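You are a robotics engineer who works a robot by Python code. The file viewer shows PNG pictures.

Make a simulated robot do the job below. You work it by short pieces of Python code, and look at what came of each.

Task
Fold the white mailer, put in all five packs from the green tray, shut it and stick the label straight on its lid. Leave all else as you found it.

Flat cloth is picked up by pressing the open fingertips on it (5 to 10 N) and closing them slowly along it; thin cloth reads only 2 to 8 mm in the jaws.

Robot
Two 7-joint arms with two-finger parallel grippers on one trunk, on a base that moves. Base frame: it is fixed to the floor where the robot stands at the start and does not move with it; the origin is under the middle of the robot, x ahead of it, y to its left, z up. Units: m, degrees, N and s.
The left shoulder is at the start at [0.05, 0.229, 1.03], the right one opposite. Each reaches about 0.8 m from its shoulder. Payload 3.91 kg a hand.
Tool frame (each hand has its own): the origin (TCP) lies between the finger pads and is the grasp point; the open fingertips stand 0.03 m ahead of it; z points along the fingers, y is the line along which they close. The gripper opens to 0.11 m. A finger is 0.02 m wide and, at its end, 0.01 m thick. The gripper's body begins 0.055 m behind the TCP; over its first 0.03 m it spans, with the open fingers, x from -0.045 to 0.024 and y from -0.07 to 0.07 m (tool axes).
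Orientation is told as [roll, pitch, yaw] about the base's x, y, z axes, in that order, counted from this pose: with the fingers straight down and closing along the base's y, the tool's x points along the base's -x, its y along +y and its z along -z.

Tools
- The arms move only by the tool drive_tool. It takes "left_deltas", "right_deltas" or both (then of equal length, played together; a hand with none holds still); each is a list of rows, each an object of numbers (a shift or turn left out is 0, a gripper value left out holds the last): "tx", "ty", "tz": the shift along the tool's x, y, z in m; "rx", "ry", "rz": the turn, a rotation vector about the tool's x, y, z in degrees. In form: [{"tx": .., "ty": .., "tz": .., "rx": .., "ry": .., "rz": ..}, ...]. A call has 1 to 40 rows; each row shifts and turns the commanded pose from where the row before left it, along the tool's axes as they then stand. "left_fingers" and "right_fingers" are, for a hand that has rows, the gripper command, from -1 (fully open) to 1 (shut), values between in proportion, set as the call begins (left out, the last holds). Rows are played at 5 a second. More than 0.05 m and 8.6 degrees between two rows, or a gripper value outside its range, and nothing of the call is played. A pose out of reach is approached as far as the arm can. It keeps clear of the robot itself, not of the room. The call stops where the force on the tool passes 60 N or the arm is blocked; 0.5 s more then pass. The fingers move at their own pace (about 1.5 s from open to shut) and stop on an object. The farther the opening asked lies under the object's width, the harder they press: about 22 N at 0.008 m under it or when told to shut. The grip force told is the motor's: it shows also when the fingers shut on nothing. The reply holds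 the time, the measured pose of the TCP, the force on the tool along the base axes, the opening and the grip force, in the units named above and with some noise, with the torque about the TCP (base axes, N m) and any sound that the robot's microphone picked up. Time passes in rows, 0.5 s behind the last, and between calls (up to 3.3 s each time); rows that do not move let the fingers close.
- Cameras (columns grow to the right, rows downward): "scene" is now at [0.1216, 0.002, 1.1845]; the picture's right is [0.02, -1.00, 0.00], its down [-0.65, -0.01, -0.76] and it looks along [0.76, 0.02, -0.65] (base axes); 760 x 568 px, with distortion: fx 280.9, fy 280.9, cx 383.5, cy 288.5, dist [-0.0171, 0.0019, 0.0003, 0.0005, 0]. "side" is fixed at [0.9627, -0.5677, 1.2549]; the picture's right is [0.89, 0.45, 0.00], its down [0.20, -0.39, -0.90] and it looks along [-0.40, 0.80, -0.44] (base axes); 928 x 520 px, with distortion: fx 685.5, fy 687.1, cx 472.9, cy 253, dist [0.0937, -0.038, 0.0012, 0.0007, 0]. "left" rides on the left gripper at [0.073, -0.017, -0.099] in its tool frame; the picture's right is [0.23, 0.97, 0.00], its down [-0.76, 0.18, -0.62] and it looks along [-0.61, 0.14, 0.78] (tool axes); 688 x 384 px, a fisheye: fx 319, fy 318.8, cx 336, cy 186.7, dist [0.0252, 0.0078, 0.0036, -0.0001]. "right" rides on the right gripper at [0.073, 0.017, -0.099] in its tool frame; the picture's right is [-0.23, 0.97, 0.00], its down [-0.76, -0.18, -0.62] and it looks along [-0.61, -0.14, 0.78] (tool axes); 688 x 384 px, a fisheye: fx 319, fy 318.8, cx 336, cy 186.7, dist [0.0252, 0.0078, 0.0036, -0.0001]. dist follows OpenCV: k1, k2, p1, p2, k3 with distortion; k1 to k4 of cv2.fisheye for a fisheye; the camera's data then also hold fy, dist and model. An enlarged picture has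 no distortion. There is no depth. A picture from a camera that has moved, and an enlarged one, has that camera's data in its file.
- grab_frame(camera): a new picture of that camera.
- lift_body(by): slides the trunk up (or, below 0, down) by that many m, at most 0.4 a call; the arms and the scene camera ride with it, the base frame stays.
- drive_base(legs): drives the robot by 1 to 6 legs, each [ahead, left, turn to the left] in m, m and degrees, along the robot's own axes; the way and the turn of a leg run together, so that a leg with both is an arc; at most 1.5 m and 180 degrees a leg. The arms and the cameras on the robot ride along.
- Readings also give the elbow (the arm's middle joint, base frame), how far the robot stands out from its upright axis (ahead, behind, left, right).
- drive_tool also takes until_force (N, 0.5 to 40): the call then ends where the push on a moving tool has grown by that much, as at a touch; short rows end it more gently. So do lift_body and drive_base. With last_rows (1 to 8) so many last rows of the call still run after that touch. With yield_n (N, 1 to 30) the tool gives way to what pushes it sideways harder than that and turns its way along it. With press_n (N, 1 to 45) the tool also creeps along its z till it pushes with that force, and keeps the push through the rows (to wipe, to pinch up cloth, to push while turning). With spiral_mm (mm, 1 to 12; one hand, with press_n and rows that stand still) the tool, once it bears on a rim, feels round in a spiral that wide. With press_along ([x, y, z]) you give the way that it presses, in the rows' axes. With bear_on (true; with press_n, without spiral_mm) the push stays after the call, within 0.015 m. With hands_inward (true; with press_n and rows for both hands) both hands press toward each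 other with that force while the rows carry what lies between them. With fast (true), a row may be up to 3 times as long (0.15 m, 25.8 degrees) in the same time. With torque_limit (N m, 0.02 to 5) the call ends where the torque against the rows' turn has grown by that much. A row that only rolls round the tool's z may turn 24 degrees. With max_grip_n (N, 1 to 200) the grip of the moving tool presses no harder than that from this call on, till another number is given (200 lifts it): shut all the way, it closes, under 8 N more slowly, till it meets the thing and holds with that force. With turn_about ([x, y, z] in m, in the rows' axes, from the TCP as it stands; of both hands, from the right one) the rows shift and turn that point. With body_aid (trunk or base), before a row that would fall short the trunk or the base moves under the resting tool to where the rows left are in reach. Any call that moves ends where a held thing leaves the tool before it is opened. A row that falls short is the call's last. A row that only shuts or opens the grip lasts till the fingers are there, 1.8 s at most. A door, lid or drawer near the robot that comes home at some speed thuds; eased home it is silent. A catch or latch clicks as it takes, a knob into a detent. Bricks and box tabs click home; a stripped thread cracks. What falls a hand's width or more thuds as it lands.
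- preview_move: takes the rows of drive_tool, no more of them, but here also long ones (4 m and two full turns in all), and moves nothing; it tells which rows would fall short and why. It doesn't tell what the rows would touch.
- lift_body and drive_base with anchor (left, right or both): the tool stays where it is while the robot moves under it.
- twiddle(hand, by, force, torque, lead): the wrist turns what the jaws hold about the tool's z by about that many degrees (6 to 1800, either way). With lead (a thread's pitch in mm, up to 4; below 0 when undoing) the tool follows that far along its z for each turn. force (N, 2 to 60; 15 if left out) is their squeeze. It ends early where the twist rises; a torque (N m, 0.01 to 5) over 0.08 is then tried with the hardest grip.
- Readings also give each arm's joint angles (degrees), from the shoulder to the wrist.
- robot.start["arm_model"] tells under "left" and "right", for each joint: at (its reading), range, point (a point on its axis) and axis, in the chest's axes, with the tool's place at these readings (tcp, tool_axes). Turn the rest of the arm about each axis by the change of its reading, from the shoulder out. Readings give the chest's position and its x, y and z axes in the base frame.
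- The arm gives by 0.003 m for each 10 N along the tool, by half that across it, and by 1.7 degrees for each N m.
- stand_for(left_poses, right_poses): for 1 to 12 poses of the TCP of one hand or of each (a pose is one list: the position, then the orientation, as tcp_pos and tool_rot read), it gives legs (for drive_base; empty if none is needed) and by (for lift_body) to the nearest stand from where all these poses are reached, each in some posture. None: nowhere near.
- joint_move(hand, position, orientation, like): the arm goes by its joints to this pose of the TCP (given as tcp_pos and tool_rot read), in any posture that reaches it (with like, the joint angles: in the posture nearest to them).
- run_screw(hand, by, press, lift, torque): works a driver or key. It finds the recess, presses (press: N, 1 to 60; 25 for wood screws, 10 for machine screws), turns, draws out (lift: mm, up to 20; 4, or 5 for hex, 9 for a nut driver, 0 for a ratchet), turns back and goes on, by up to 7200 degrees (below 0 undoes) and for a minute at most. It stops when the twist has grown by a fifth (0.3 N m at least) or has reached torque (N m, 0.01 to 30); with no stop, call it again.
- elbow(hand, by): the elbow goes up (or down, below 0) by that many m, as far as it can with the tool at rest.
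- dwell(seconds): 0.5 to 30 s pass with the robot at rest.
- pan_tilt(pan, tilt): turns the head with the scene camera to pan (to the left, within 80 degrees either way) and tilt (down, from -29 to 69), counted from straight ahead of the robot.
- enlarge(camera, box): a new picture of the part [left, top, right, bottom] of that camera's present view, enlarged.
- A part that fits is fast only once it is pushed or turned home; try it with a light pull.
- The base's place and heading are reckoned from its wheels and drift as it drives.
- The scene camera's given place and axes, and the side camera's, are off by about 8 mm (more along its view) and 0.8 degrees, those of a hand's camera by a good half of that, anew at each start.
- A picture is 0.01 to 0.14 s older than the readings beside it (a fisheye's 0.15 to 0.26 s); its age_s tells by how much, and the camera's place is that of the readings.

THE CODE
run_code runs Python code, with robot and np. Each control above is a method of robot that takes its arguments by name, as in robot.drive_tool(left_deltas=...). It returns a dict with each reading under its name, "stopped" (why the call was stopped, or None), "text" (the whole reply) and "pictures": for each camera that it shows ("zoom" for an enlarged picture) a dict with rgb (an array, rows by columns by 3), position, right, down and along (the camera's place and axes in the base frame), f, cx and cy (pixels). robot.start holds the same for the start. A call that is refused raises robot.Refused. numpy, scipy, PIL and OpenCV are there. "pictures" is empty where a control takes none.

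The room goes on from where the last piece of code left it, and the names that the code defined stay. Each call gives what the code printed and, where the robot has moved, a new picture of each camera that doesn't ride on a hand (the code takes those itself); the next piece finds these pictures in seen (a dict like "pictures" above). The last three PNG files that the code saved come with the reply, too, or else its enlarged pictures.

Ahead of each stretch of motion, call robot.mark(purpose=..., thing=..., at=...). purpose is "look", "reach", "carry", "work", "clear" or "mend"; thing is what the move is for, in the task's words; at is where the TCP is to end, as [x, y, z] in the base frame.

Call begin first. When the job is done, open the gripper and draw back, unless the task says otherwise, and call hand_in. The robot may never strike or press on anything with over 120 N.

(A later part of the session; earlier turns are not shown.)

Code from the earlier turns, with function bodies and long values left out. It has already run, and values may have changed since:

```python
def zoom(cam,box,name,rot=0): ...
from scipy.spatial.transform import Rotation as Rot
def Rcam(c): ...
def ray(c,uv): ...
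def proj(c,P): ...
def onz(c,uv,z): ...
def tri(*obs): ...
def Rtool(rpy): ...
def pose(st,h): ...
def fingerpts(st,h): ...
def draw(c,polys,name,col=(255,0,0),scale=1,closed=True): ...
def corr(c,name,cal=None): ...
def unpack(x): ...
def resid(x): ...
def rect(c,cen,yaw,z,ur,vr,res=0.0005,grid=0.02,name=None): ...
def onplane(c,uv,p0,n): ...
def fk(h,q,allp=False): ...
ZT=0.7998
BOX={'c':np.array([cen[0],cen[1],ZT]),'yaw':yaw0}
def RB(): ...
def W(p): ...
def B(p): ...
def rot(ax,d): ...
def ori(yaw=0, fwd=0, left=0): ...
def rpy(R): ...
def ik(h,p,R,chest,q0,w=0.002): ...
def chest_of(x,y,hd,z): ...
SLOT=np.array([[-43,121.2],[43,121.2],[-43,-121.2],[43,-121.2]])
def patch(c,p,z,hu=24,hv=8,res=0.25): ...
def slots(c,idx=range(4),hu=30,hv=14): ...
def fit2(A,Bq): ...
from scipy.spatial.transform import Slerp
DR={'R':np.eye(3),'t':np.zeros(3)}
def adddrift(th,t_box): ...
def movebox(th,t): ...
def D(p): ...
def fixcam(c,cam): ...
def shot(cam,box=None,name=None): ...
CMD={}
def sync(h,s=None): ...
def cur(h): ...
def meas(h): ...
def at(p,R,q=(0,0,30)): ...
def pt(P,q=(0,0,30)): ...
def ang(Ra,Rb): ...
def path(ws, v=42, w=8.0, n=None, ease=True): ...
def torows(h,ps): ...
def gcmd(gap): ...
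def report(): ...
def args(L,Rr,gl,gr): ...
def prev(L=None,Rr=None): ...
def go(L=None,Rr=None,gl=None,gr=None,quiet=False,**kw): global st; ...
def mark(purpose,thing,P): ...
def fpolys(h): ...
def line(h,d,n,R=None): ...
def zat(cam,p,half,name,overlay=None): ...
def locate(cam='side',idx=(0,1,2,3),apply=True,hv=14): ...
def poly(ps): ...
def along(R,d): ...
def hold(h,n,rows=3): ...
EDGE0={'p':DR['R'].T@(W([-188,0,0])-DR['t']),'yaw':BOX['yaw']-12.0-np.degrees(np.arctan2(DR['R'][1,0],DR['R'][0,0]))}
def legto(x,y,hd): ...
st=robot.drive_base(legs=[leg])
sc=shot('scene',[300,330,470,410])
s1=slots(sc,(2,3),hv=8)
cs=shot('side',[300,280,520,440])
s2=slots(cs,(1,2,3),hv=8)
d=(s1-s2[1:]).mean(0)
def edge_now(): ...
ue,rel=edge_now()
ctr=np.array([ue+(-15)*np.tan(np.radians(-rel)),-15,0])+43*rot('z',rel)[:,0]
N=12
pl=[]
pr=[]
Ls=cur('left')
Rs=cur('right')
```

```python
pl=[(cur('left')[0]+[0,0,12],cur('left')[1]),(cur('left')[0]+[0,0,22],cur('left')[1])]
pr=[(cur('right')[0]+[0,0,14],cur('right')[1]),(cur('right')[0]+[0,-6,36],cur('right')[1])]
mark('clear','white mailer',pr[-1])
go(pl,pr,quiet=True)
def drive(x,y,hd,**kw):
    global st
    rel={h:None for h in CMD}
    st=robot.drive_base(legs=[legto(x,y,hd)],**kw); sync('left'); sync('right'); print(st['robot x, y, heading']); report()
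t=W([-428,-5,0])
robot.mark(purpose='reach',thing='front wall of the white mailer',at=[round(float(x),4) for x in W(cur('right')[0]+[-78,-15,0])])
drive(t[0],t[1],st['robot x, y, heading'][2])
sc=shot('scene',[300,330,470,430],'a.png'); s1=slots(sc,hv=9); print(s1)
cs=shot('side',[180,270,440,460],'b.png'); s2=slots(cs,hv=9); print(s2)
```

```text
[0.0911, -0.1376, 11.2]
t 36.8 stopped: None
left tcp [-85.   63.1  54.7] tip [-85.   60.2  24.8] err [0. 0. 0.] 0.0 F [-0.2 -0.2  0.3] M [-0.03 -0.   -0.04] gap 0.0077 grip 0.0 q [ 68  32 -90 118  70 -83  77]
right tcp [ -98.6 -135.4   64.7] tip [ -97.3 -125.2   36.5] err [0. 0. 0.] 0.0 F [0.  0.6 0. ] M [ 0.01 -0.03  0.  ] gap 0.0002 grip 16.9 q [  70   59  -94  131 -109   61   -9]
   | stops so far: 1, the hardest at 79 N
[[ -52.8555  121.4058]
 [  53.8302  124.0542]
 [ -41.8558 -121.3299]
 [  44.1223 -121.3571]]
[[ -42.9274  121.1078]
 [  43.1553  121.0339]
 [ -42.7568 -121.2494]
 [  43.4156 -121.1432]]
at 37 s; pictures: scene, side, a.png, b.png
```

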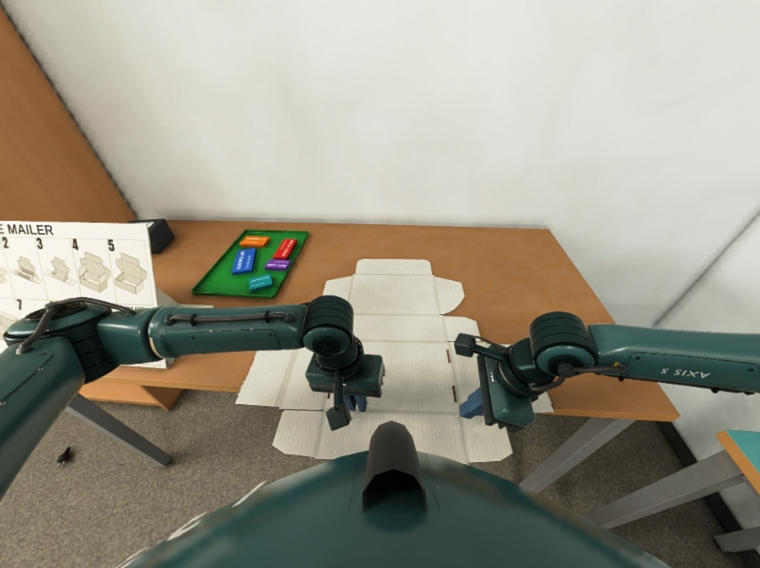

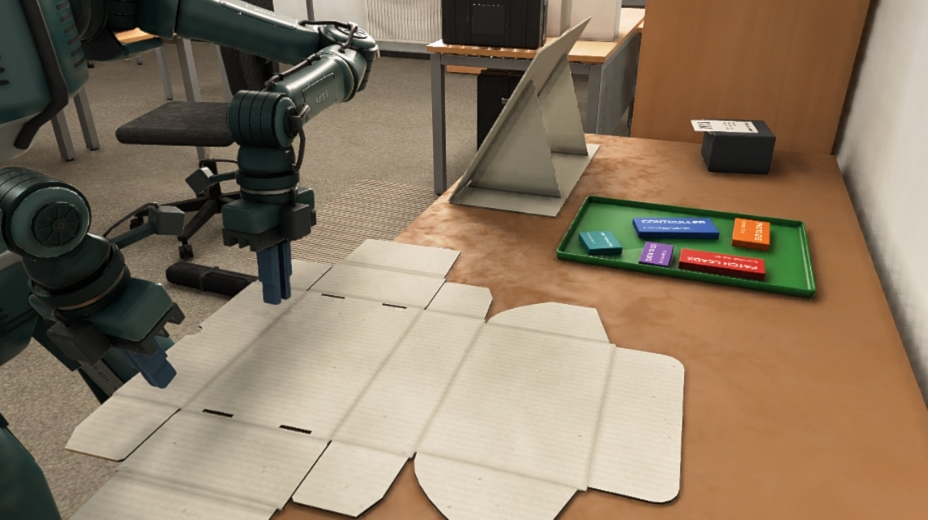

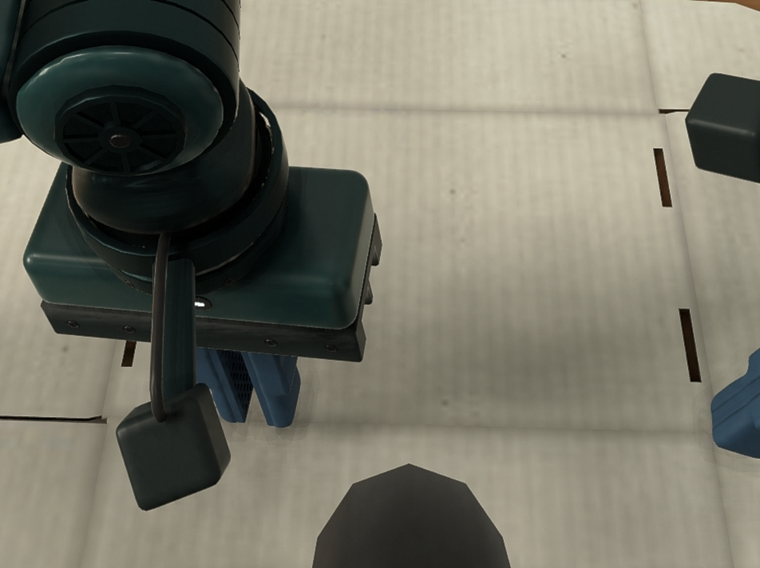

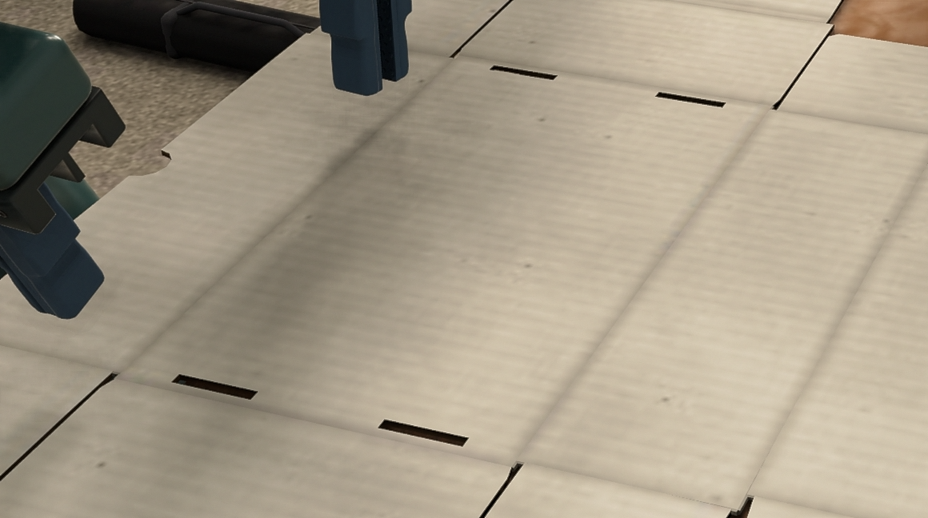

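```python
adddrift(0,np.array([0.8,-0.1])); movebox(0.03,[1.0,-0.1])
A=dict(F=0,Bk=0,lid=0,tuck=0,dL=0,dR=0,eFL=0,eFR=0,eBL=0,eBR=0,sL=0,sR=0,s1L=0,s2L=0,s1R=0,s2R=0,tilt=0)
EAR=[(3.5,0),(3.5,73.5),(7.5,77),(64.5,77),(77.5,51.5),(80.5,0)]
DUST=[(3,0),(5,12),(12,27),(25,42),(47,60),(70,74),(128,74),(153,0)]
def blank(**kw):
    a=dict(A); a.update(kw); out={}
    U,V,Z=np.eye(3)
    def fold(d,n,t): t=np.radians(t); return d*np.cos(t)+n*np.sin(t), n*np.cos(t)-d*np.sin(t)
    def add(k,o,e1,e2,pl): out[k]=(np.array(o,float),e1,e2,np.array(pl,float))
    add('base',[0,0,1.5],U,V,[(-81.5,-127.5),(81,-127.5),(81,127.5),(-81.5,127.5)])
    for k,sg,o,Lw in(('F',-1,-81.5,82.5),('Bk',1,81,82)):
        d,n=fold(sg*U,Z,a[k]); o=np.array([o,0,1.5]); add(k,o,d,V,[(0,-124.5),(Lw,-124.5),(Lw,124.5),(0,124.5)])
        for s,sv in(('L',1),('R',-1)):
            kk='e'+k[0]+s; e,_=fold(sv*V,n,a[kk]); add(kk,o+sv*124.5*V,d,e,EAR)
    o=o+82*d; d,n=fold(d,n,a['lid']); add('lid',o,d,V,[(0,-116),(158,-116),(158,116),(0,116)])
    for s,sv in(('L',1),('R',-1)):
        e,_=fold(sv*V,n,a['d'+s]); add('d'+s,o+sv*116*V,d,e,DUST)
    o=o+158*d; d,n=fold(d,n,a['tuck']); add('tuck',o,d,V,[(0,-112),(58,-112),(72,-106),(78,-92),(78,92),(72,106),(58,112),(0,112)])
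    for s,sv in(('L',1),('R',-1)):
        d,n=fold(sv*V,Z,a['s'+s]); o=np.array([0,sv*127.5,1.5]); add('s'+s,o,d,U,[(0,-82),(82.5,-82),(82.5,82),(0,82)])
        o=o+82.5*d; d,n=fold(d,n,a['s1'+s]); add('st'+s,o,d,U,[(0,-79),(7,-79),(7,79),(0,79)])
        o=o+7*d; d,n=fold(d,n,a['s2'+s]); add('in'+s,o,d,U,[(0,-79),(81,-76),(84,-58),(84,58),(81,76),(0,79)])
    if a['tilt']:
        ue,rel=edge_now(); Rt=rot(rot('z',rel)[:,1],-a['tilt']); p0=np.array([ue,0,0])
        out={k:(p0+Rt@(o-p0),Rt@e1,Rt@e2,pl) for k,(o,e1,e2,pl) in out.items()}
    return out
def p3(pn,rs=None):
    o,e1,e2,pl=pn; pl=pl if rs is None else np.array(rs,float).reshape(-1,2); return o+pl[:,:1]*e1+pl[:,1:]*e2
def bpolys(keys=None,**kw): return [poly(p3(pn)) for k,pn in blank(**kw).items() if keys is None or k in keys]
def boxpts(x,y,z,s=6):
    g=[np.linspace(a,b,max(2,int(np.ceil((b-a)/s))+1)) for a,b in(x,y,z)]; G=np.stack(np.meshgrid(*g,indexing='ij'),-1)
    m=np.zeros(G.shape[:3],bool); m[[0,-1]]=1; m[:,[0,-1]]=1; m[:,:,[0,-1]]=1; return G[m]
def cyl(r,z,s=10):
    return np.array([[r*np.cos(a),r*np.sin(a),zz] for a in np.arange(0,6.28,s/r) for zz in np.arange(z[0],z[1]+1,s)])
def handpts(h,gap):
    g=gap/2; cy=-17 if h=='left' else 17; H={}
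    for nm,s in(('f-',-1),('f+',1)):
        f=np.r_[boxpts((-10,10),(g,g+10),(5,30),3),boxpts((-10,10),(g,g+16),(-55,5),4)]; f[:,1]*=s; H[nm]=f
    H['body']=np.r_[boxpts((-24,24),(-60,60),(-105,-55),8),boxpts((-45,-24),(-20,20),(-100,-58),8),boxpts((-10,10),(-g-17,g+17),(-70,-55),8)]
    H['wrist']=np.r_[cyl(42,(-150,-105)),cyl(52,(-240,-150))]
    H['cam']=np.r_[boxpts((62,102),(cy-20,cy+20),(-130,-88),8),boxpts((30,80),(cy-15,cy+5),(-145,-125),8)]
    return H
def dpanel(pn,X):
    o,e1,e2,pl=pn; Y=X-o; q=np.c_[Y@e1,Y@e2]; hgt=np.abs(Y@np.cross(e1,e2))
    a=pl; b=np.roll(pl,-1,0); e=b-a; w=q[:,None]-a; t=np.clip((w*e).sum(-1)/(e*e).sum(-1),0,1)
    d=np.linalg.norm(w-t[...,None]*e,axis=-1).min(1); cr=e[:,0]*w[...,1]-e[:,1]*w[...,0]
    ins=(cr>=0).all(1)|(cr<=0).all(1); d[ins]=0
    return np.hypot(d,np.maximum(hgt-1.5,0))
def dtable(X):
    ue,rel=edge_now(); n=rot('z',rel)[:,0]; s=(X-[ue,0,0])@n; dz=np.maximum(X[:,2],-30-X[:,2])
    return np.where((s>0)&(dz<0),np.maximum(-s,dz),np.hypot(np.maximum(-s,0),np.maximum(dz,0)))
from scipy.spatial import cKDTree
def clear(h,P,gap,thr=8,other=None,**kw):
    bl=blank(**kw); out=[]; H=handpts(h,gap)
    if other is not None:
        O=np.concatenate(list(handpts('left' if h=='right' else 'right',other[1]).values()))@other[0][1].T+other[0][0]; T=cKDTree(O)
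    for nm,X in H.items():
        X=X@P[1].T+P[0]
        for k,pn in bl.items():
            d=dpanel(pn,X).min()
            if d<thr: out.append('%s/%s %.0f'%(nm,k,d))
        d=dtable(X).min()
        if d<thr: out.append('%s/table %.0f'%(nm,d))
        if other is not None:
            d=T.query(X)[0].min()
            if d<thr+12: out.append('%s/other %.0f'%(nm,d))
    return out
def frame(z,x):
    z=np.array(z,float); z/=np.linalg.norm(z); x=np.array(x,float); x=x-z*(x@z); x/=np.linalg.norm(x); return np.array([x,np.cross(z,x),z]).T
def chest(): return np.array(st['chest position']),np.array(st['chest axes']).T
def ikseq(h,ps,q=None,every=1):
    q=np.array(st[h+'_joint angles']) if q is None else q; out=[]
    for i,(p,R) in enumerate(ps):
        q,e=ik(h,W(p),RB()@R,chest(),q)
        if i%every==0 or i==len(ps)-1: print(i,np.round(q).astype(int),round(e*1000,1))
    return q
def support(h,gap,R,n):
    X=np.r_[boxpts((-10,10),(-gap/2-10,gap/2+10),(29.9,30),20)]; return ((X-[0,0,30])@R.T@n).max()
def rodF(th,r,R,v):
    a=np.radians(th); d=np.array([-np.cos(a),0,np.sin(a)]); n=np.array([np.sin(a),0,np.cos(a)])
    return at(np.array([-81.5,v,1.5])+r*d-n*(1.5+support('right',0,R,n)),R)
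Lh=at([10,80,3.8],ori(0,0,-4))
for a_ in([0.55,0.8,-0.2],[0.5,0.8,-0.33]):
    R=frame(a_,[1,0,0]); print(a_,ang(R,cur('right')[1]))
    for th,r in((-8,70),(0,70),(15,68),(30,66),(45,64),(60,62),(75,62),(90,62),(105,62),(120,62),(135,62)):
        P=rodF(th,r,R,-100); print(th,np.round(pt(P)),clear('right',P,0,other=(Lh,8),F=max(th,0)),clear('left',Lh,8,F=max(th,0))[2:])
```

```text
[0.55, 0.8, -0.2] 116.01920426555425
-8 [-149. -100.  -19.] ['f-/F 0', 'f-/eFR 0'] ['f+/base 0', 'f+/table 3']
0 [-152. -100.  -11.] ['f-/F 0', 'f-/eFR 0', 'f+/F 5', 'f+/eFR 3'] ['f+/base 0', 'f+/table 3']
15 [-151. -100.    5.] ['f-/F 0', 'f-/eFR 0', 'f+/eFR 8'] ['f+/base 0', 'f+/table 3']
30 [-146. -100.   21.] ['f-/F 0', 'f-/eFR 2'] ['f+/base 0', 'f+/table 3']
45 [-137. -100.   36.] ['f-/F 0', 'f-/eFR 5', 'f+/F 7'] ['f+/base 0', 'f+/table 3']
60 [-125. -100.   48.] ['f-/F 0', 'f-/eFR 8', 'f+/F 5'] ['f+/base 0', 'f+/table 3']
75 [-110. -100.   58.] ['f-/F 0', 'f+/F 3'] ['f+/base 0', 'f+/table 3']
90 [ -91. -100.   63.] ['f-/F 0', 'f+/F 0'] ['f+/base 0', 'f+/table 3']
105 [ -77. -100.   64.] ['f-/F 3', 'f+/F 0'] ['f+/base 0', 'f+/table 3']
120 [ -62. -100.   62.] ['f-/F 5', 'f+/F 0'] ['f+/base 0', 'f+/table 3']
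135 [ -47. -100.   55.] ['f-/F 7', 'f+/F 0', 'body/eFR 4'] ['f+/base 0', 'f+/table 3']
[0.5, 0.8, -0.33] 109.07469538718006
-8 [-149. -100.  -20.] ['f-/F 0', 'f-/eFR 0', 'f+/eFR 3'] ['f+/base 0', 'f+/table 3']
0 [-152. -100.  -11.] ['f-/F 0', 'f-/eFR 0', 'f+/F 1', 'f+/eFR 0'] ['f+/base 0', 'f+/table 3']
15 [-151. -100.    5.] ['f-/F 0', 'f-/eFR 0', 'f+/F 4', 'f+/eFR 2'] ['f+/base 0', 'f+/table 3']
30 [-146. -100.   21.] ['f-/F 0', 'f-/eFR 1', 'f+/F 7', 'f+/eFR 7'] ['f+/base 0', 'f+/table 3']
45 [-138. -100.   36.] ['f-/F 0', 'f-/eFR 4', 'f+/F 7'] ['f+/base 0', 'f+/table 3']
60 [-125. -100.   48.] ['f-/F 0', 'f-/eFR 8', 'f+/F 5'] ['f+/base 0', 'f+/table 3']
75 [-110. -100.   58.] ['f-/F 0', 'f+/F 2'] ['f+/base 0', 'f+/table 3']
90 [ -92. -100.   64.] ['f-/F 0', 'f+/F 0'] ['f+/base 0', 'f+/table 3']
105 [ -77. -100.   64.] ['f-/F 2', 'f+/F 0'] ['f+/base 0', 'f+/table 3']
120 [ -61. -100.   62.] ['f-/F 5', 'f+/F 0'] ['f+/base 0', 'f+/table 3']
135 [ -47. -100.   54.] ['f-/F 7', 'f+/F 0'] ['f+/base 0', 'f+/table 3']
at 37 s; pictures: none, as the robot has not moved
```

```python
Rrod=frame([0.55,0.82,-0.16],[1,0,0])
def slerp(Ra,Rb,f): return Slerp([0,1],Rot.from_matrix([Ra,Rb]))(f).as_matrix()
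R0=cur('right')[1]
Rm=frame([0.25,0.85,-0.45],[0.6,0,0.8])
Rw=[cur('right'),at([-150,-125,42],Rm),at([-178,-112,8],slerp(Rm,Rrod,0.8)),at([-174,-102,-24],Rrod),at([-150,-92,-26],Rrod)]
pr=path(Rw); print(len(pr))
for i,P in enumerate(pr): print(i,np.round(pt(P)),np.round(pt(P,(0,0,-190))),clear('right',P,0,thr=10))
ikseq('right',pr,every=3)
Lh=at([10,80,8],ori(0,0,-4))
pl=path([cur('left'),at([-10,78,22],Lh[1]),Lh],n=9)
prev(pl,pr)
```

```text
17
0 [-103. -126.   37.] [-112. -212.  239.] []
1 [-111. -127.   38.] [-121. -232.  231.] []
2 [-118. -127.   39.] [-131. -251.  220.] []
3 [-125. -127.   40.] [-142. -268.  208.] []
4 [-131. -127.   40.] [-155. -282.  195.] []
5 [-138. -127.   41.] [-169. -294.  180.] []
6 [-143. -126.   41.] [-184. -304.  164.] []
7 [-148. -125.   42.] [-200. -311.  148.] []
8 [-154. -124.   41.] [-213. -315.  134.] []
9 [-161. -123.   39.] [-227. -316.  121.] []
10 [-167. -121.   35.] [-241. -315.  106.] []
11 [-173. -119.   29.] [-256. -313.   91.] []
12 [-177. -116.   21.] [-269. -308.   75.] []
13 [-178. -113.   11.] [-281. -302.   58.] ['f+/F 4', 'f+/eFR 8']
14 [-177. -109.   -7.] [-289. -293.   32.] ['f-/F 5', 'f+/F 7']
15 [-167.  -98.  -25.] [-288. -279.   10.] ['f-/F 10']
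16 [-150.  -92.  -26.] [-271. -272.    9.] ['f-/F 3', 'f-/eFR 3']
0 [  69   62  -94  132 -108   57   -9] 0.0
3 [  61   74  -95  134 -101   36  -10] 0.0
6 [ 49  81 -96 133 -75  13 -31] 0.1
9 [ -7  79 -50 131 -12  12 -87] 0.1
12 [-30  68 -34 126   4  17 -94] 0.0
15 [-28  53 -38 115  10  21 -89] 0.0
16 [-24  52 -40 114   9  20 -87] 0.0
preview: every row is in reach
at 37 s; pictures: scene, side
```

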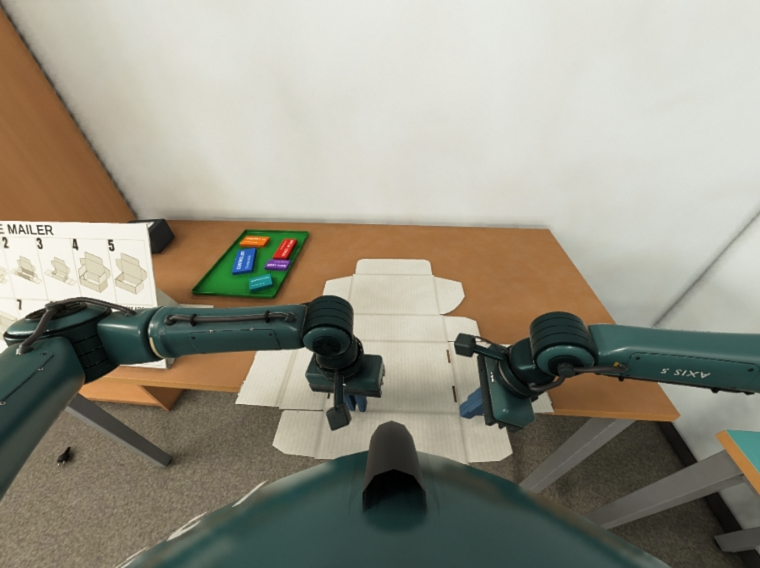

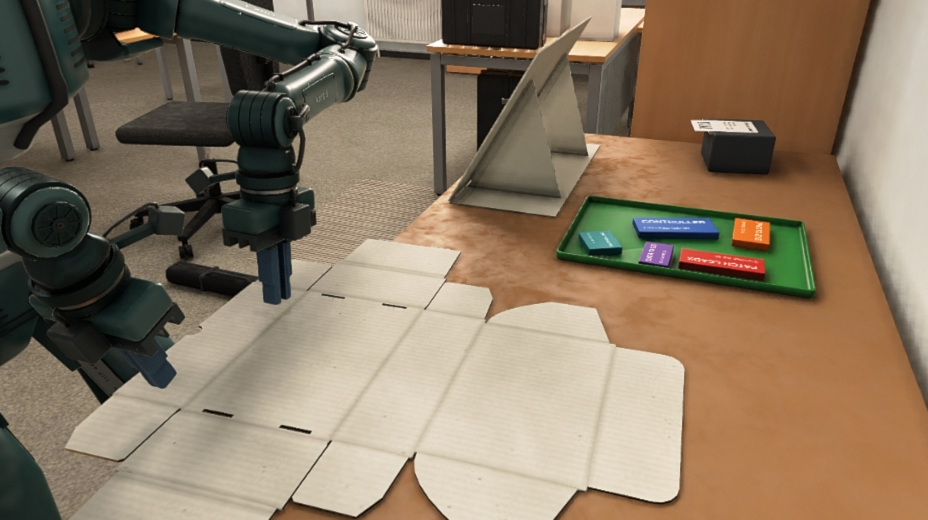

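```python
Rw=[cur('right'),at([-152,-125,42],Rm),at([-186,-112,8],slerp(Rm,Rrod,0.8)),at([-180,-102,-28],Rrod),at([-151,-92,-30],Rrod)]
pr=path(Rw,v=30)
mark('reach','front wall of the white mailer',pr[-1])
go(pl,pr)
mark('work','white mailer, held down on its floor',at([10,80,3.8],Lh[1]))
hold('left',20)
c=zat('side',[-130,-110,0],90,'a.png'); draw(c,fpolys('right')+bpolys(['F','eFR']),'a.png');
```

```text
t 40.8 stopped: None
left tcp [10.4 81.6 39.1] tip [10.4 79.5  9.2] err [ 0.4 -0.5  1.2] 0.0 F [ 0.4 -0.3 -0.1] M [ 0.    0.02 -0.03] gap 0.0077 grip 0.0 q [ 69  28 -87  97  72 -82  67]
right tcp [-166.5 -115.6  -25.7] tip [-150.1  -90.9  -30.5] err [ 1.   1.  -0.5] 0.2 F [-0.5 -0.4 -0.2] M [-0.01 -0.04  0.  ] gap 0.0002 grip 17.3 q [-18  55 -48 113  24  22 -99]
   | left joints allow a turn about the tool's z of: [240.0, -110.0]
   | right joints allow a turn about the tool's z of: [90.0, -150.0]
   | stops so far: 1, the hardest at 79 N
t 41.6 stopped: None
left tcp [10.5 80.8 32.3] tip [10.6 78.8  2.4] err [ 0.5 -1.2 -5.6] 0.2 F [-2.6  3.4 19.6] M [0.23 0.12 0.08] gap 0.0079 grip 0.4 q [ 68  28 -87  96  72 -81  67]
right tcp [-167.1 -115.6  -24.4] tip [-150.7  -90.9  -29.2] err [0.4 1.  0.8] 0.3 F [ 0.1  0.3 -0.6] M [-0.02 -0.02 -0.01] gap 0.0002 grip 17.2 q [ -18   55  -48  113   24   22 -100]
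   | left_mean force: [-1.52, 1.27, 8.42]
   | left_still pressing with: 20
   | right_mean force: [-0.45, -0.22, -0.24]
   | left joints allow a turn about the tool's z of: [240.0, -110.0]
   | stops so far: 1, the hardest at 79 N
at 42 s; pictures: scene, side, a.png
```

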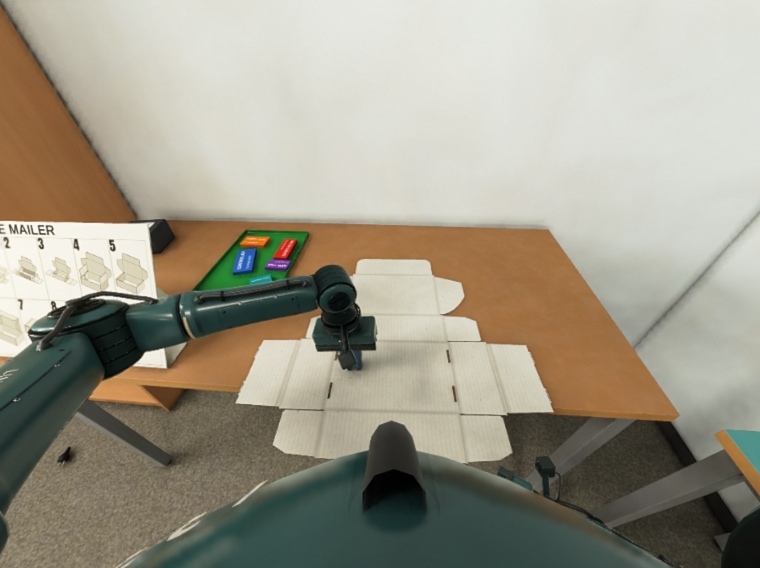

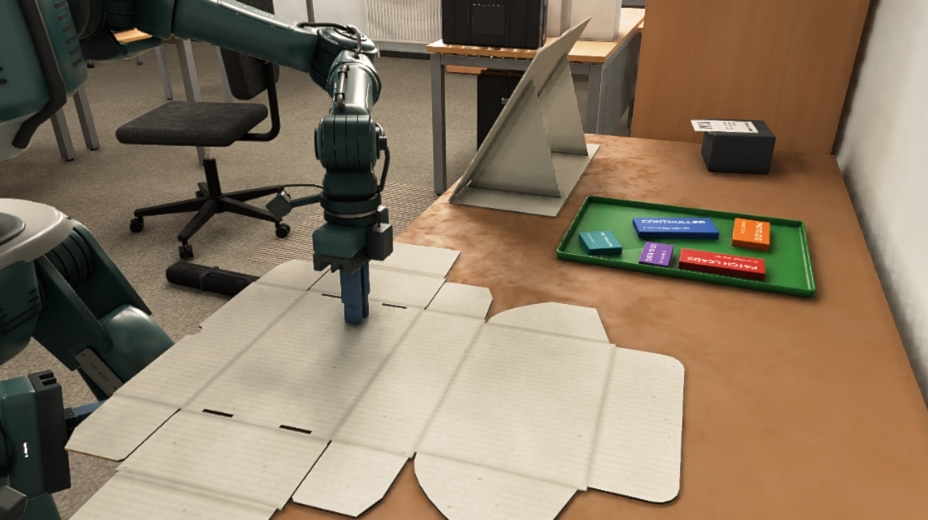

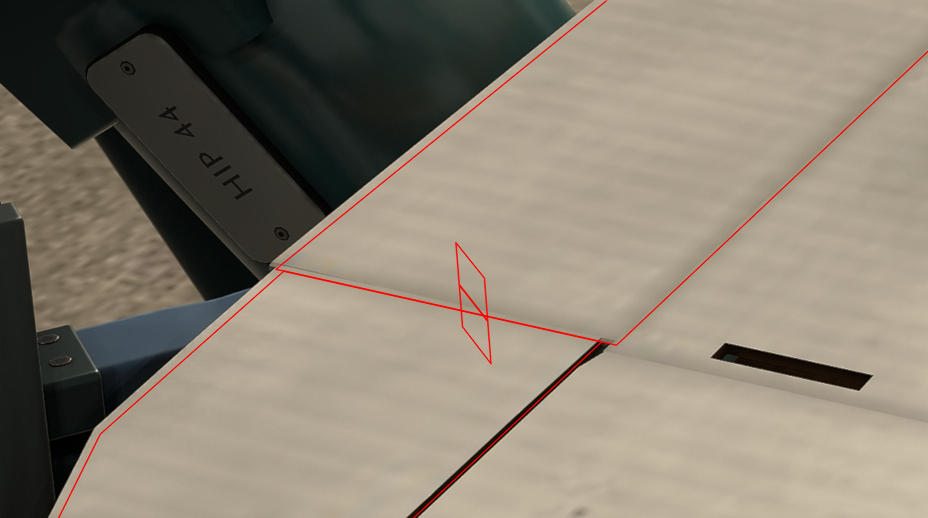

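```python
def rF(th): return float(np.interp(th,[-10,0,60,135],[70,70,63,63]))
ps=[at([-151,-92,-22],Rrod)]+[rodF(th,rF(th),Rrod,-92) for th in (-2,4,11,18,25,32,39,46,53,60,60,60,60)]
mark('work','front wall of the white mailer',rodF(110,63,Rrod,-92))
go(None,ps)
c=zat('side',[-110,-110,40],110,'a.png'); draw(c,bpolys(['F','eFR','base'],F=60),'a.png');
```

```text
t 44.5 stopped: None
left tcp [12.3 80.2 35.4] tip [12.5 78.1  5.5] err [ 1.8 -0.6  3.1] 0.5 F [-0.6  0.9 19.1] M [0.16 0.   0.04] gap 0.0075 grip 0.1 q [ 68  28 -87  96  72 -81  67]
right tcp [-142.5 -116.7   52.1] tip [-126.1  -92.1   47.1] err [-0.8 -0.1 -1.7] 0.4 F [-1.4 -3.2 -5.8] M [-0.11  0.14 -0.04] gap 0.0002 grip 17.1 q [-21  61 -38 128  29  10 -98]
   | left_mean force: [0.48, 0.02, 18.08]
   | left_still pressing with: 20
   | right_mean force: [-1.8, -2.7, -5.34]
   | right joints allow a turn about the tool's z of: [310.0, -170.0]
   | stops so far: 1, the hardest at 79 N
at 45 s; pictures: scene, side, a.png
```

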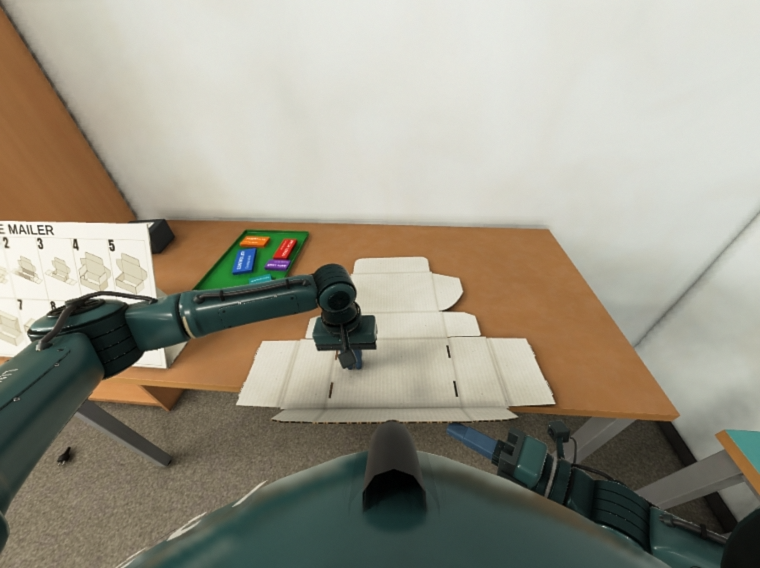

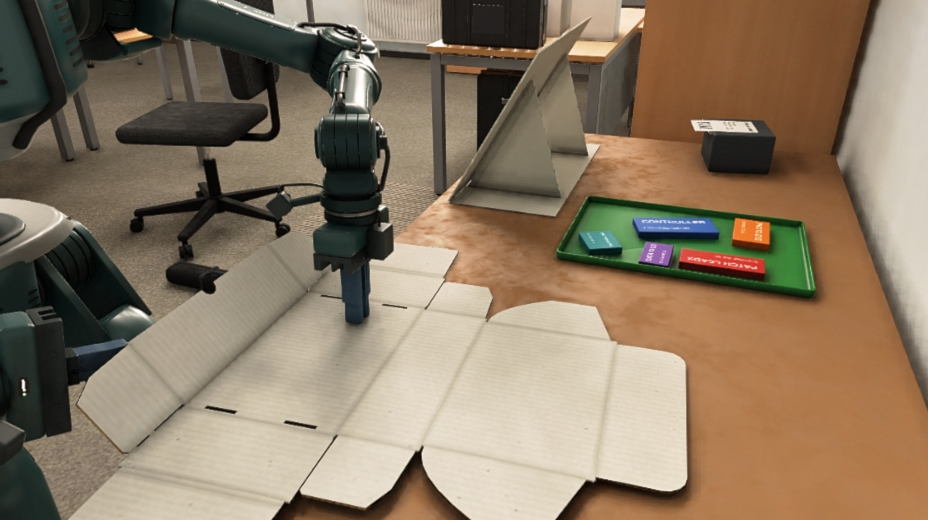

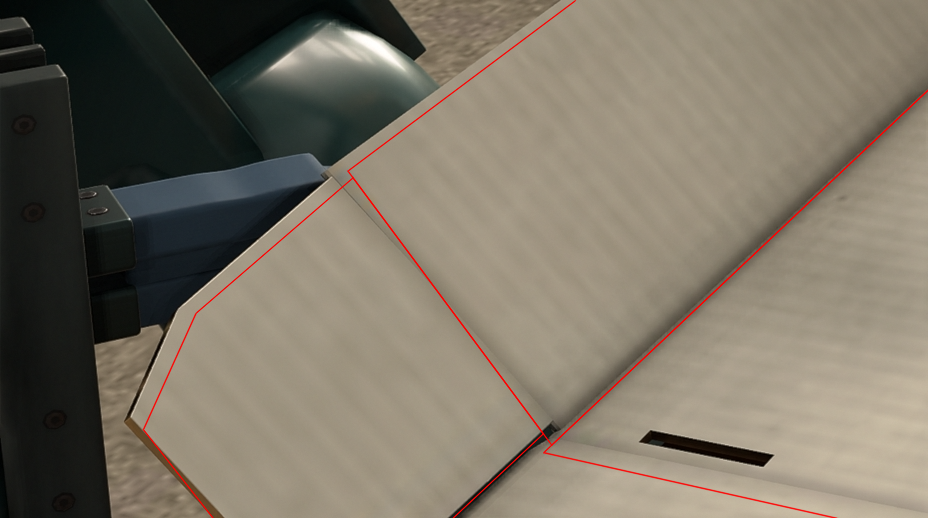

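```python
hold('left',30,2)
Rrod2=frame([0.58,0.76,-0.3],[1,0,0])
ths=(66,73,80,87,94,101,108,114,118,118,118,118)
ps=[rodF(th,64,slerp(Rrod,Rrod2,min(1,(th-60)/45)),-92+min(1,(th-60)/45)*6) for th in ths]
print(clear('right',ps[-1],0,F=118))
go(None,ps)
c=zat('side',[-70,-110,40],110,'a.png'); draw(c,bpolys(['F','eFR','base'],F=118),'a.png');
```

```text
t 45.2 stopped: None
left tcp [12.3 80.  35.2] tip [12.5 77.9  5.3] err [ 1.8 -0.8  2.9] 0.5 F [-1.3  2.3 29.5] M [0.28 0.09 0.07] gap 0.008 grip 0.1 q [ 68  28 -87  96  72 -81  67]
right tcp [-143.  -116.4   52.2] tip [-126.6  -91.8   47.3] err [-1.2  0.2 -1.6] 0.3 F [-1.  -1.8 -5.8] M [-0.14  0.11 -0.05] gap 0.0002 grip 17.0 q [-21  61 -38 128  29  11 -98]
   | left_mean force: [-1.07, 2.01, 25.74]
   | left_still pressing with: 30
   | right_mean force: [-0.98, -2.08, -6.11]
   | left joints allow a turn about the tool's z of: [240.0, -110.0]
   | stops so far: 1, the hardest at 79 N
['f-/F 4', 'f+/F 0']
t 47.6 stopped: None
left tcp [12.1 80.1 33.9] tip [12.3 78.   4. ] err [-0.2  0.  -1.3] 0.5 F [-0.2  2.2 28.9] M [0.24 0.09 0.1 ] gap 0.0077 grip 0.0 q [ 68  28 -87  96  71 -81  67]
right tcp [ -81.7 -107.9   75.2] tip [-64.4 -85.1  66.4] err [-2.3  0.8  2.5] 0.4 F [-3.7  0.3 -0.9] M [-0.03  0.11  0.02] gap 0.0002 grip 17.8 q [  -9   56  -35  130   35  -12 -101]
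   | left_mean force: [-1.1, 1.44, 29.23]
   | left_still pressing with: 30
   | right_mean force: [-3.9, -0.29, -0.28]
   | right joints allow a turn about the tool's z of: [270.0, -180.0]
   | stops so far: 1, the hardest at 79 N
at 48 s; pictures: scene, side, a.png
```

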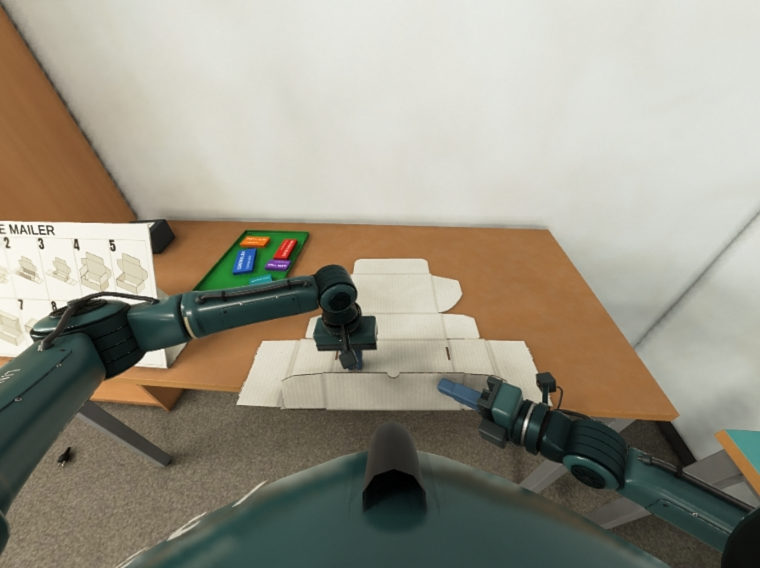

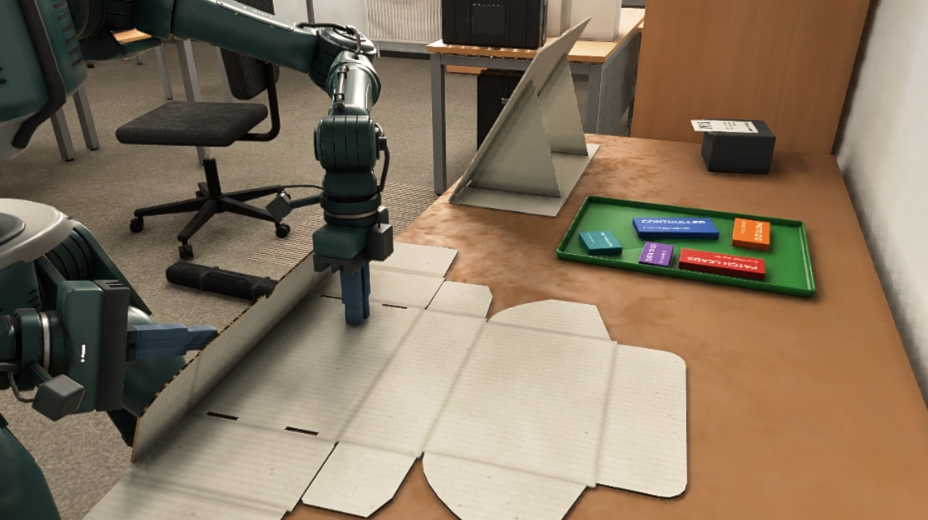

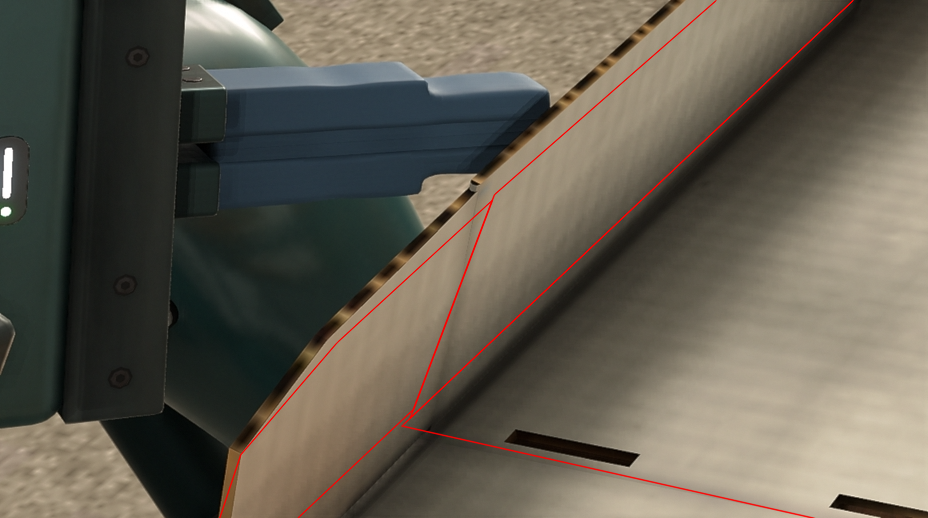

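```python
from scipy.optimize import minimize_scalar
def fitang(c,par,key,rs,uv,lo=-60,hi=200,**kw):
    ts=np.arange(lo,hi,0.5); e=[np.linalg.norm(proj(c,W(p3(blank(**{**kw,par:t})[key],rs)[0]))[0]-uv) for t in ts]; i=int(np.argmin(e)); return ts[i],round(e[i],1)
cF=c; locate(idx=(1,2,3),hv=9)
print(fitang(cF,'F','F',(82.5,-124.5),(474,187)),fitang(cF,'F','eFR',(64.5,77),(236,450)))
ps=[rodF(th,64,Rrod2,-86) for th in (104,95,86,78,72)]
mark('clear','front wall of the white mailer',ps[-1])
go(None,ps)
c=zat('side',[-70,-110,40],110,'a.png'); draw(c,bpolys(['F','eFR','base'],F=90),'a.png');
```

```text
slots [[43.7, 120.4], [-36.7, -123.9], [50.3, -121.6]] turn 1.43 shift [ 3.8 -1.7] res 0.5
(np.float64(111.0), np.float64(2.8)) (np.float64(111.5), np.float64(3.9))
t 49.6 stopped: None
left tcp [10.4 81.5 33.9] tip [10.6 79.4  4. ] err [-0.1  0.  -1.3] 0.6 F [-0.8  1.7 29.5] M [0.25 0.1  0.11] gap 0.0077 grip 0.1 q [ 68  28 -87  96  71 -81  67]
right tcp [-130.8 -107.7   66.1] tip [-113.3  -84.9   57.2] err [ 0.   1.1 -1.3] 0.2 F [-0.9 -1.3  0.7] M [ 0.01 -0.    0.01] gap 0.0002 grip 17.2 q [ -20   58  -31  134   30   -7 -102]
   | left_still pressing with: 30
   | right joints allow a turn about the tool's z of: [330.0, -170.0]
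   | stops so far: 1, the hardest at 79 N
at 50 s; pictures: scene, side, a.png
```

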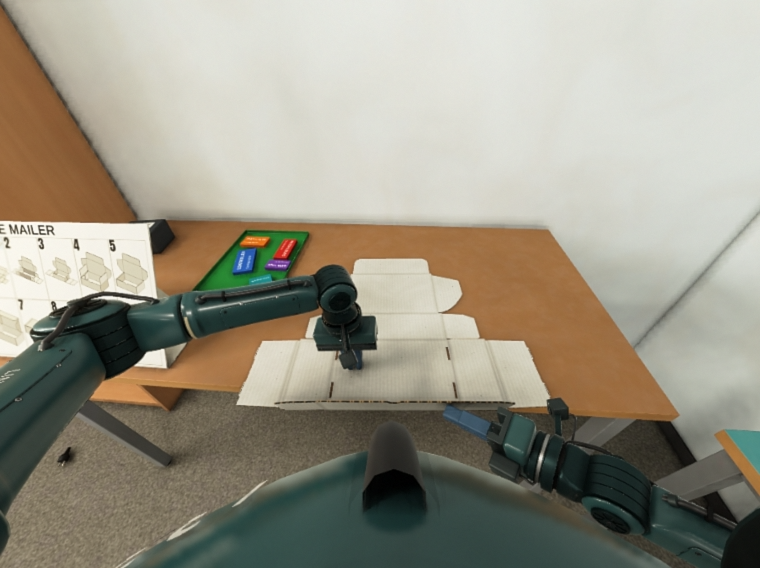

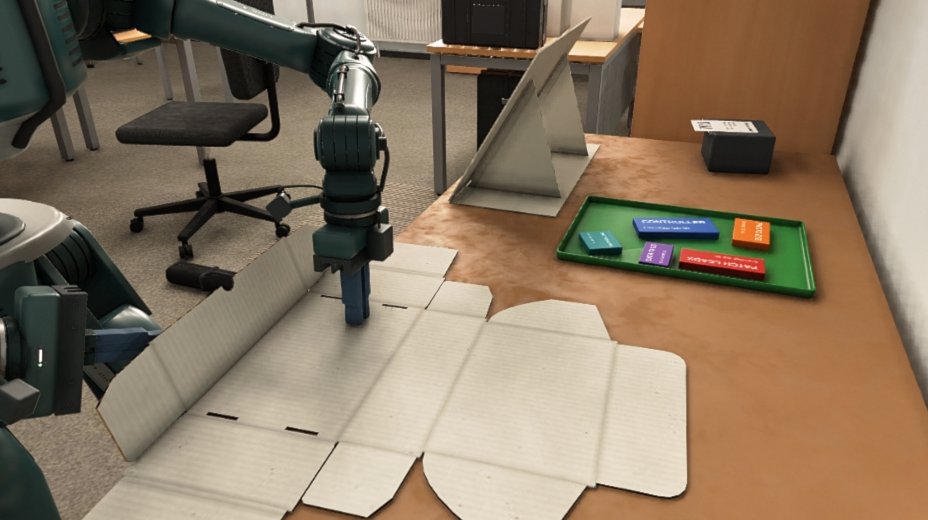

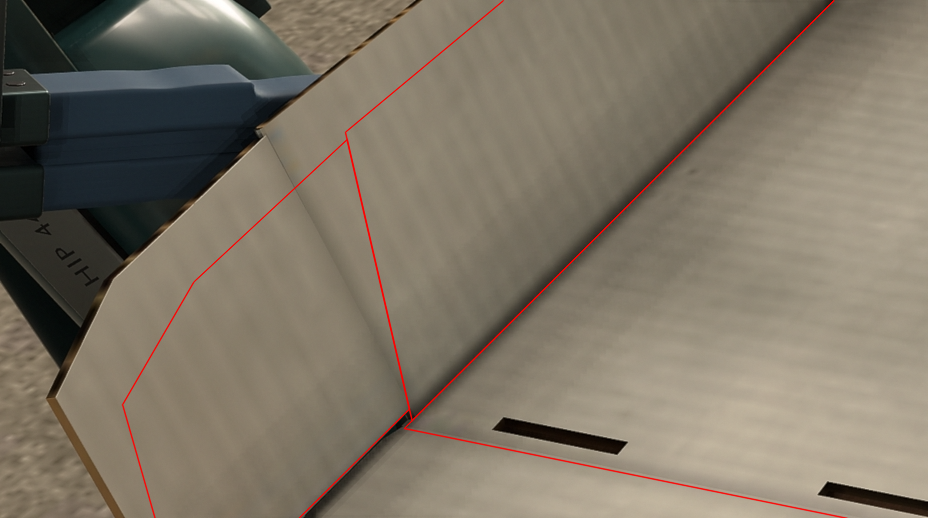

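```python
print(fitang(c,'F','F',(82.5,-124.5),(259,130)),fitang(c,'F','eFR',(64.5,77),(52,398)))
zat('scene',[-105,-85,65],22,'a.png');
shot('right',name='b.png');
```

```text
(np.float64(73.0), np.float64(1.1)) (np.float64(73.5), np.float64(1.2))
at 50 s; pictures: a.png, b.png
```

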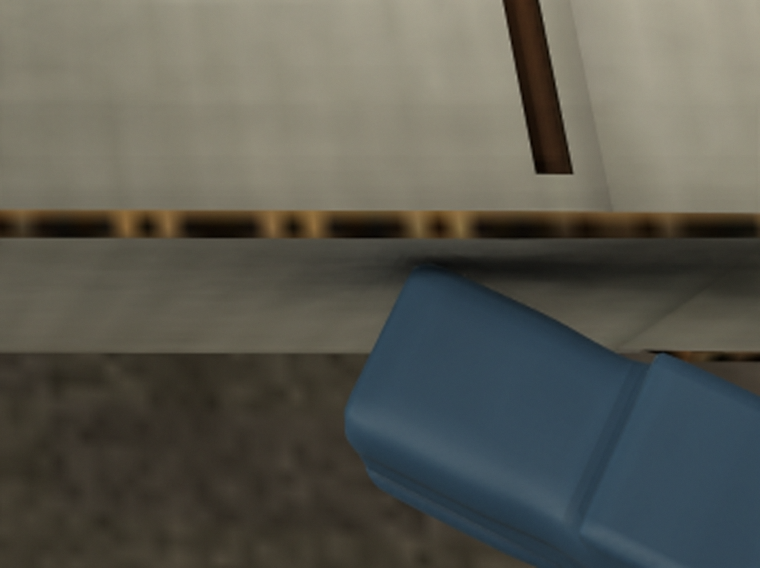

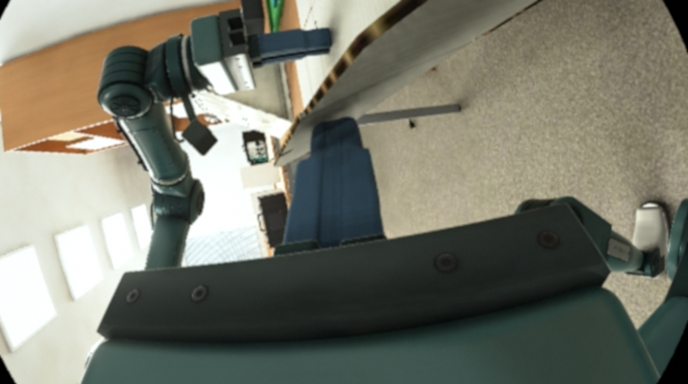

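```python
st=robot.dwell(seconds=2); report()
c=zat('side',[-70,-110,40],110,'a.png'); draw(c,bpolys(['F','eFR','base'],F=73),'a.png');
zat('scene',[-105,-85,65],22,'b.png');
```

```text
t 51.6 stopped: None
left tcp [10.4 81.5 33.9] tip [10.6 79.4  4. ] err [-0.1  0.  -1.3] 0.6 F [-1.   1.5 28.4] M [0.27 0.11 0.08] gap 0.0077 grip 0.2 q [ 68  28 -87  96  71 -81  67]
right tcp [-130.6 -107.6   66. ] tip [-113.2  -84.9   57. ] err [ 0.3  1.1 -1.4] 0.1 F [-1.1  0.   0.5] M [ 0.01 -0.03  0.01] gap 0.0002 grip 16.9 q [ -20   58  -31  134   30   -7 -102]
   | left_mean force: [-1.13, 1.59, 29.09]
   | left_still pressing with: 30
   | right_mean force: [-1.26, -0.7, 0.37]
   | stops so far: 1, the hardest at 79 N
at 52 s; pictures: scene, side, a.png, b.png
```

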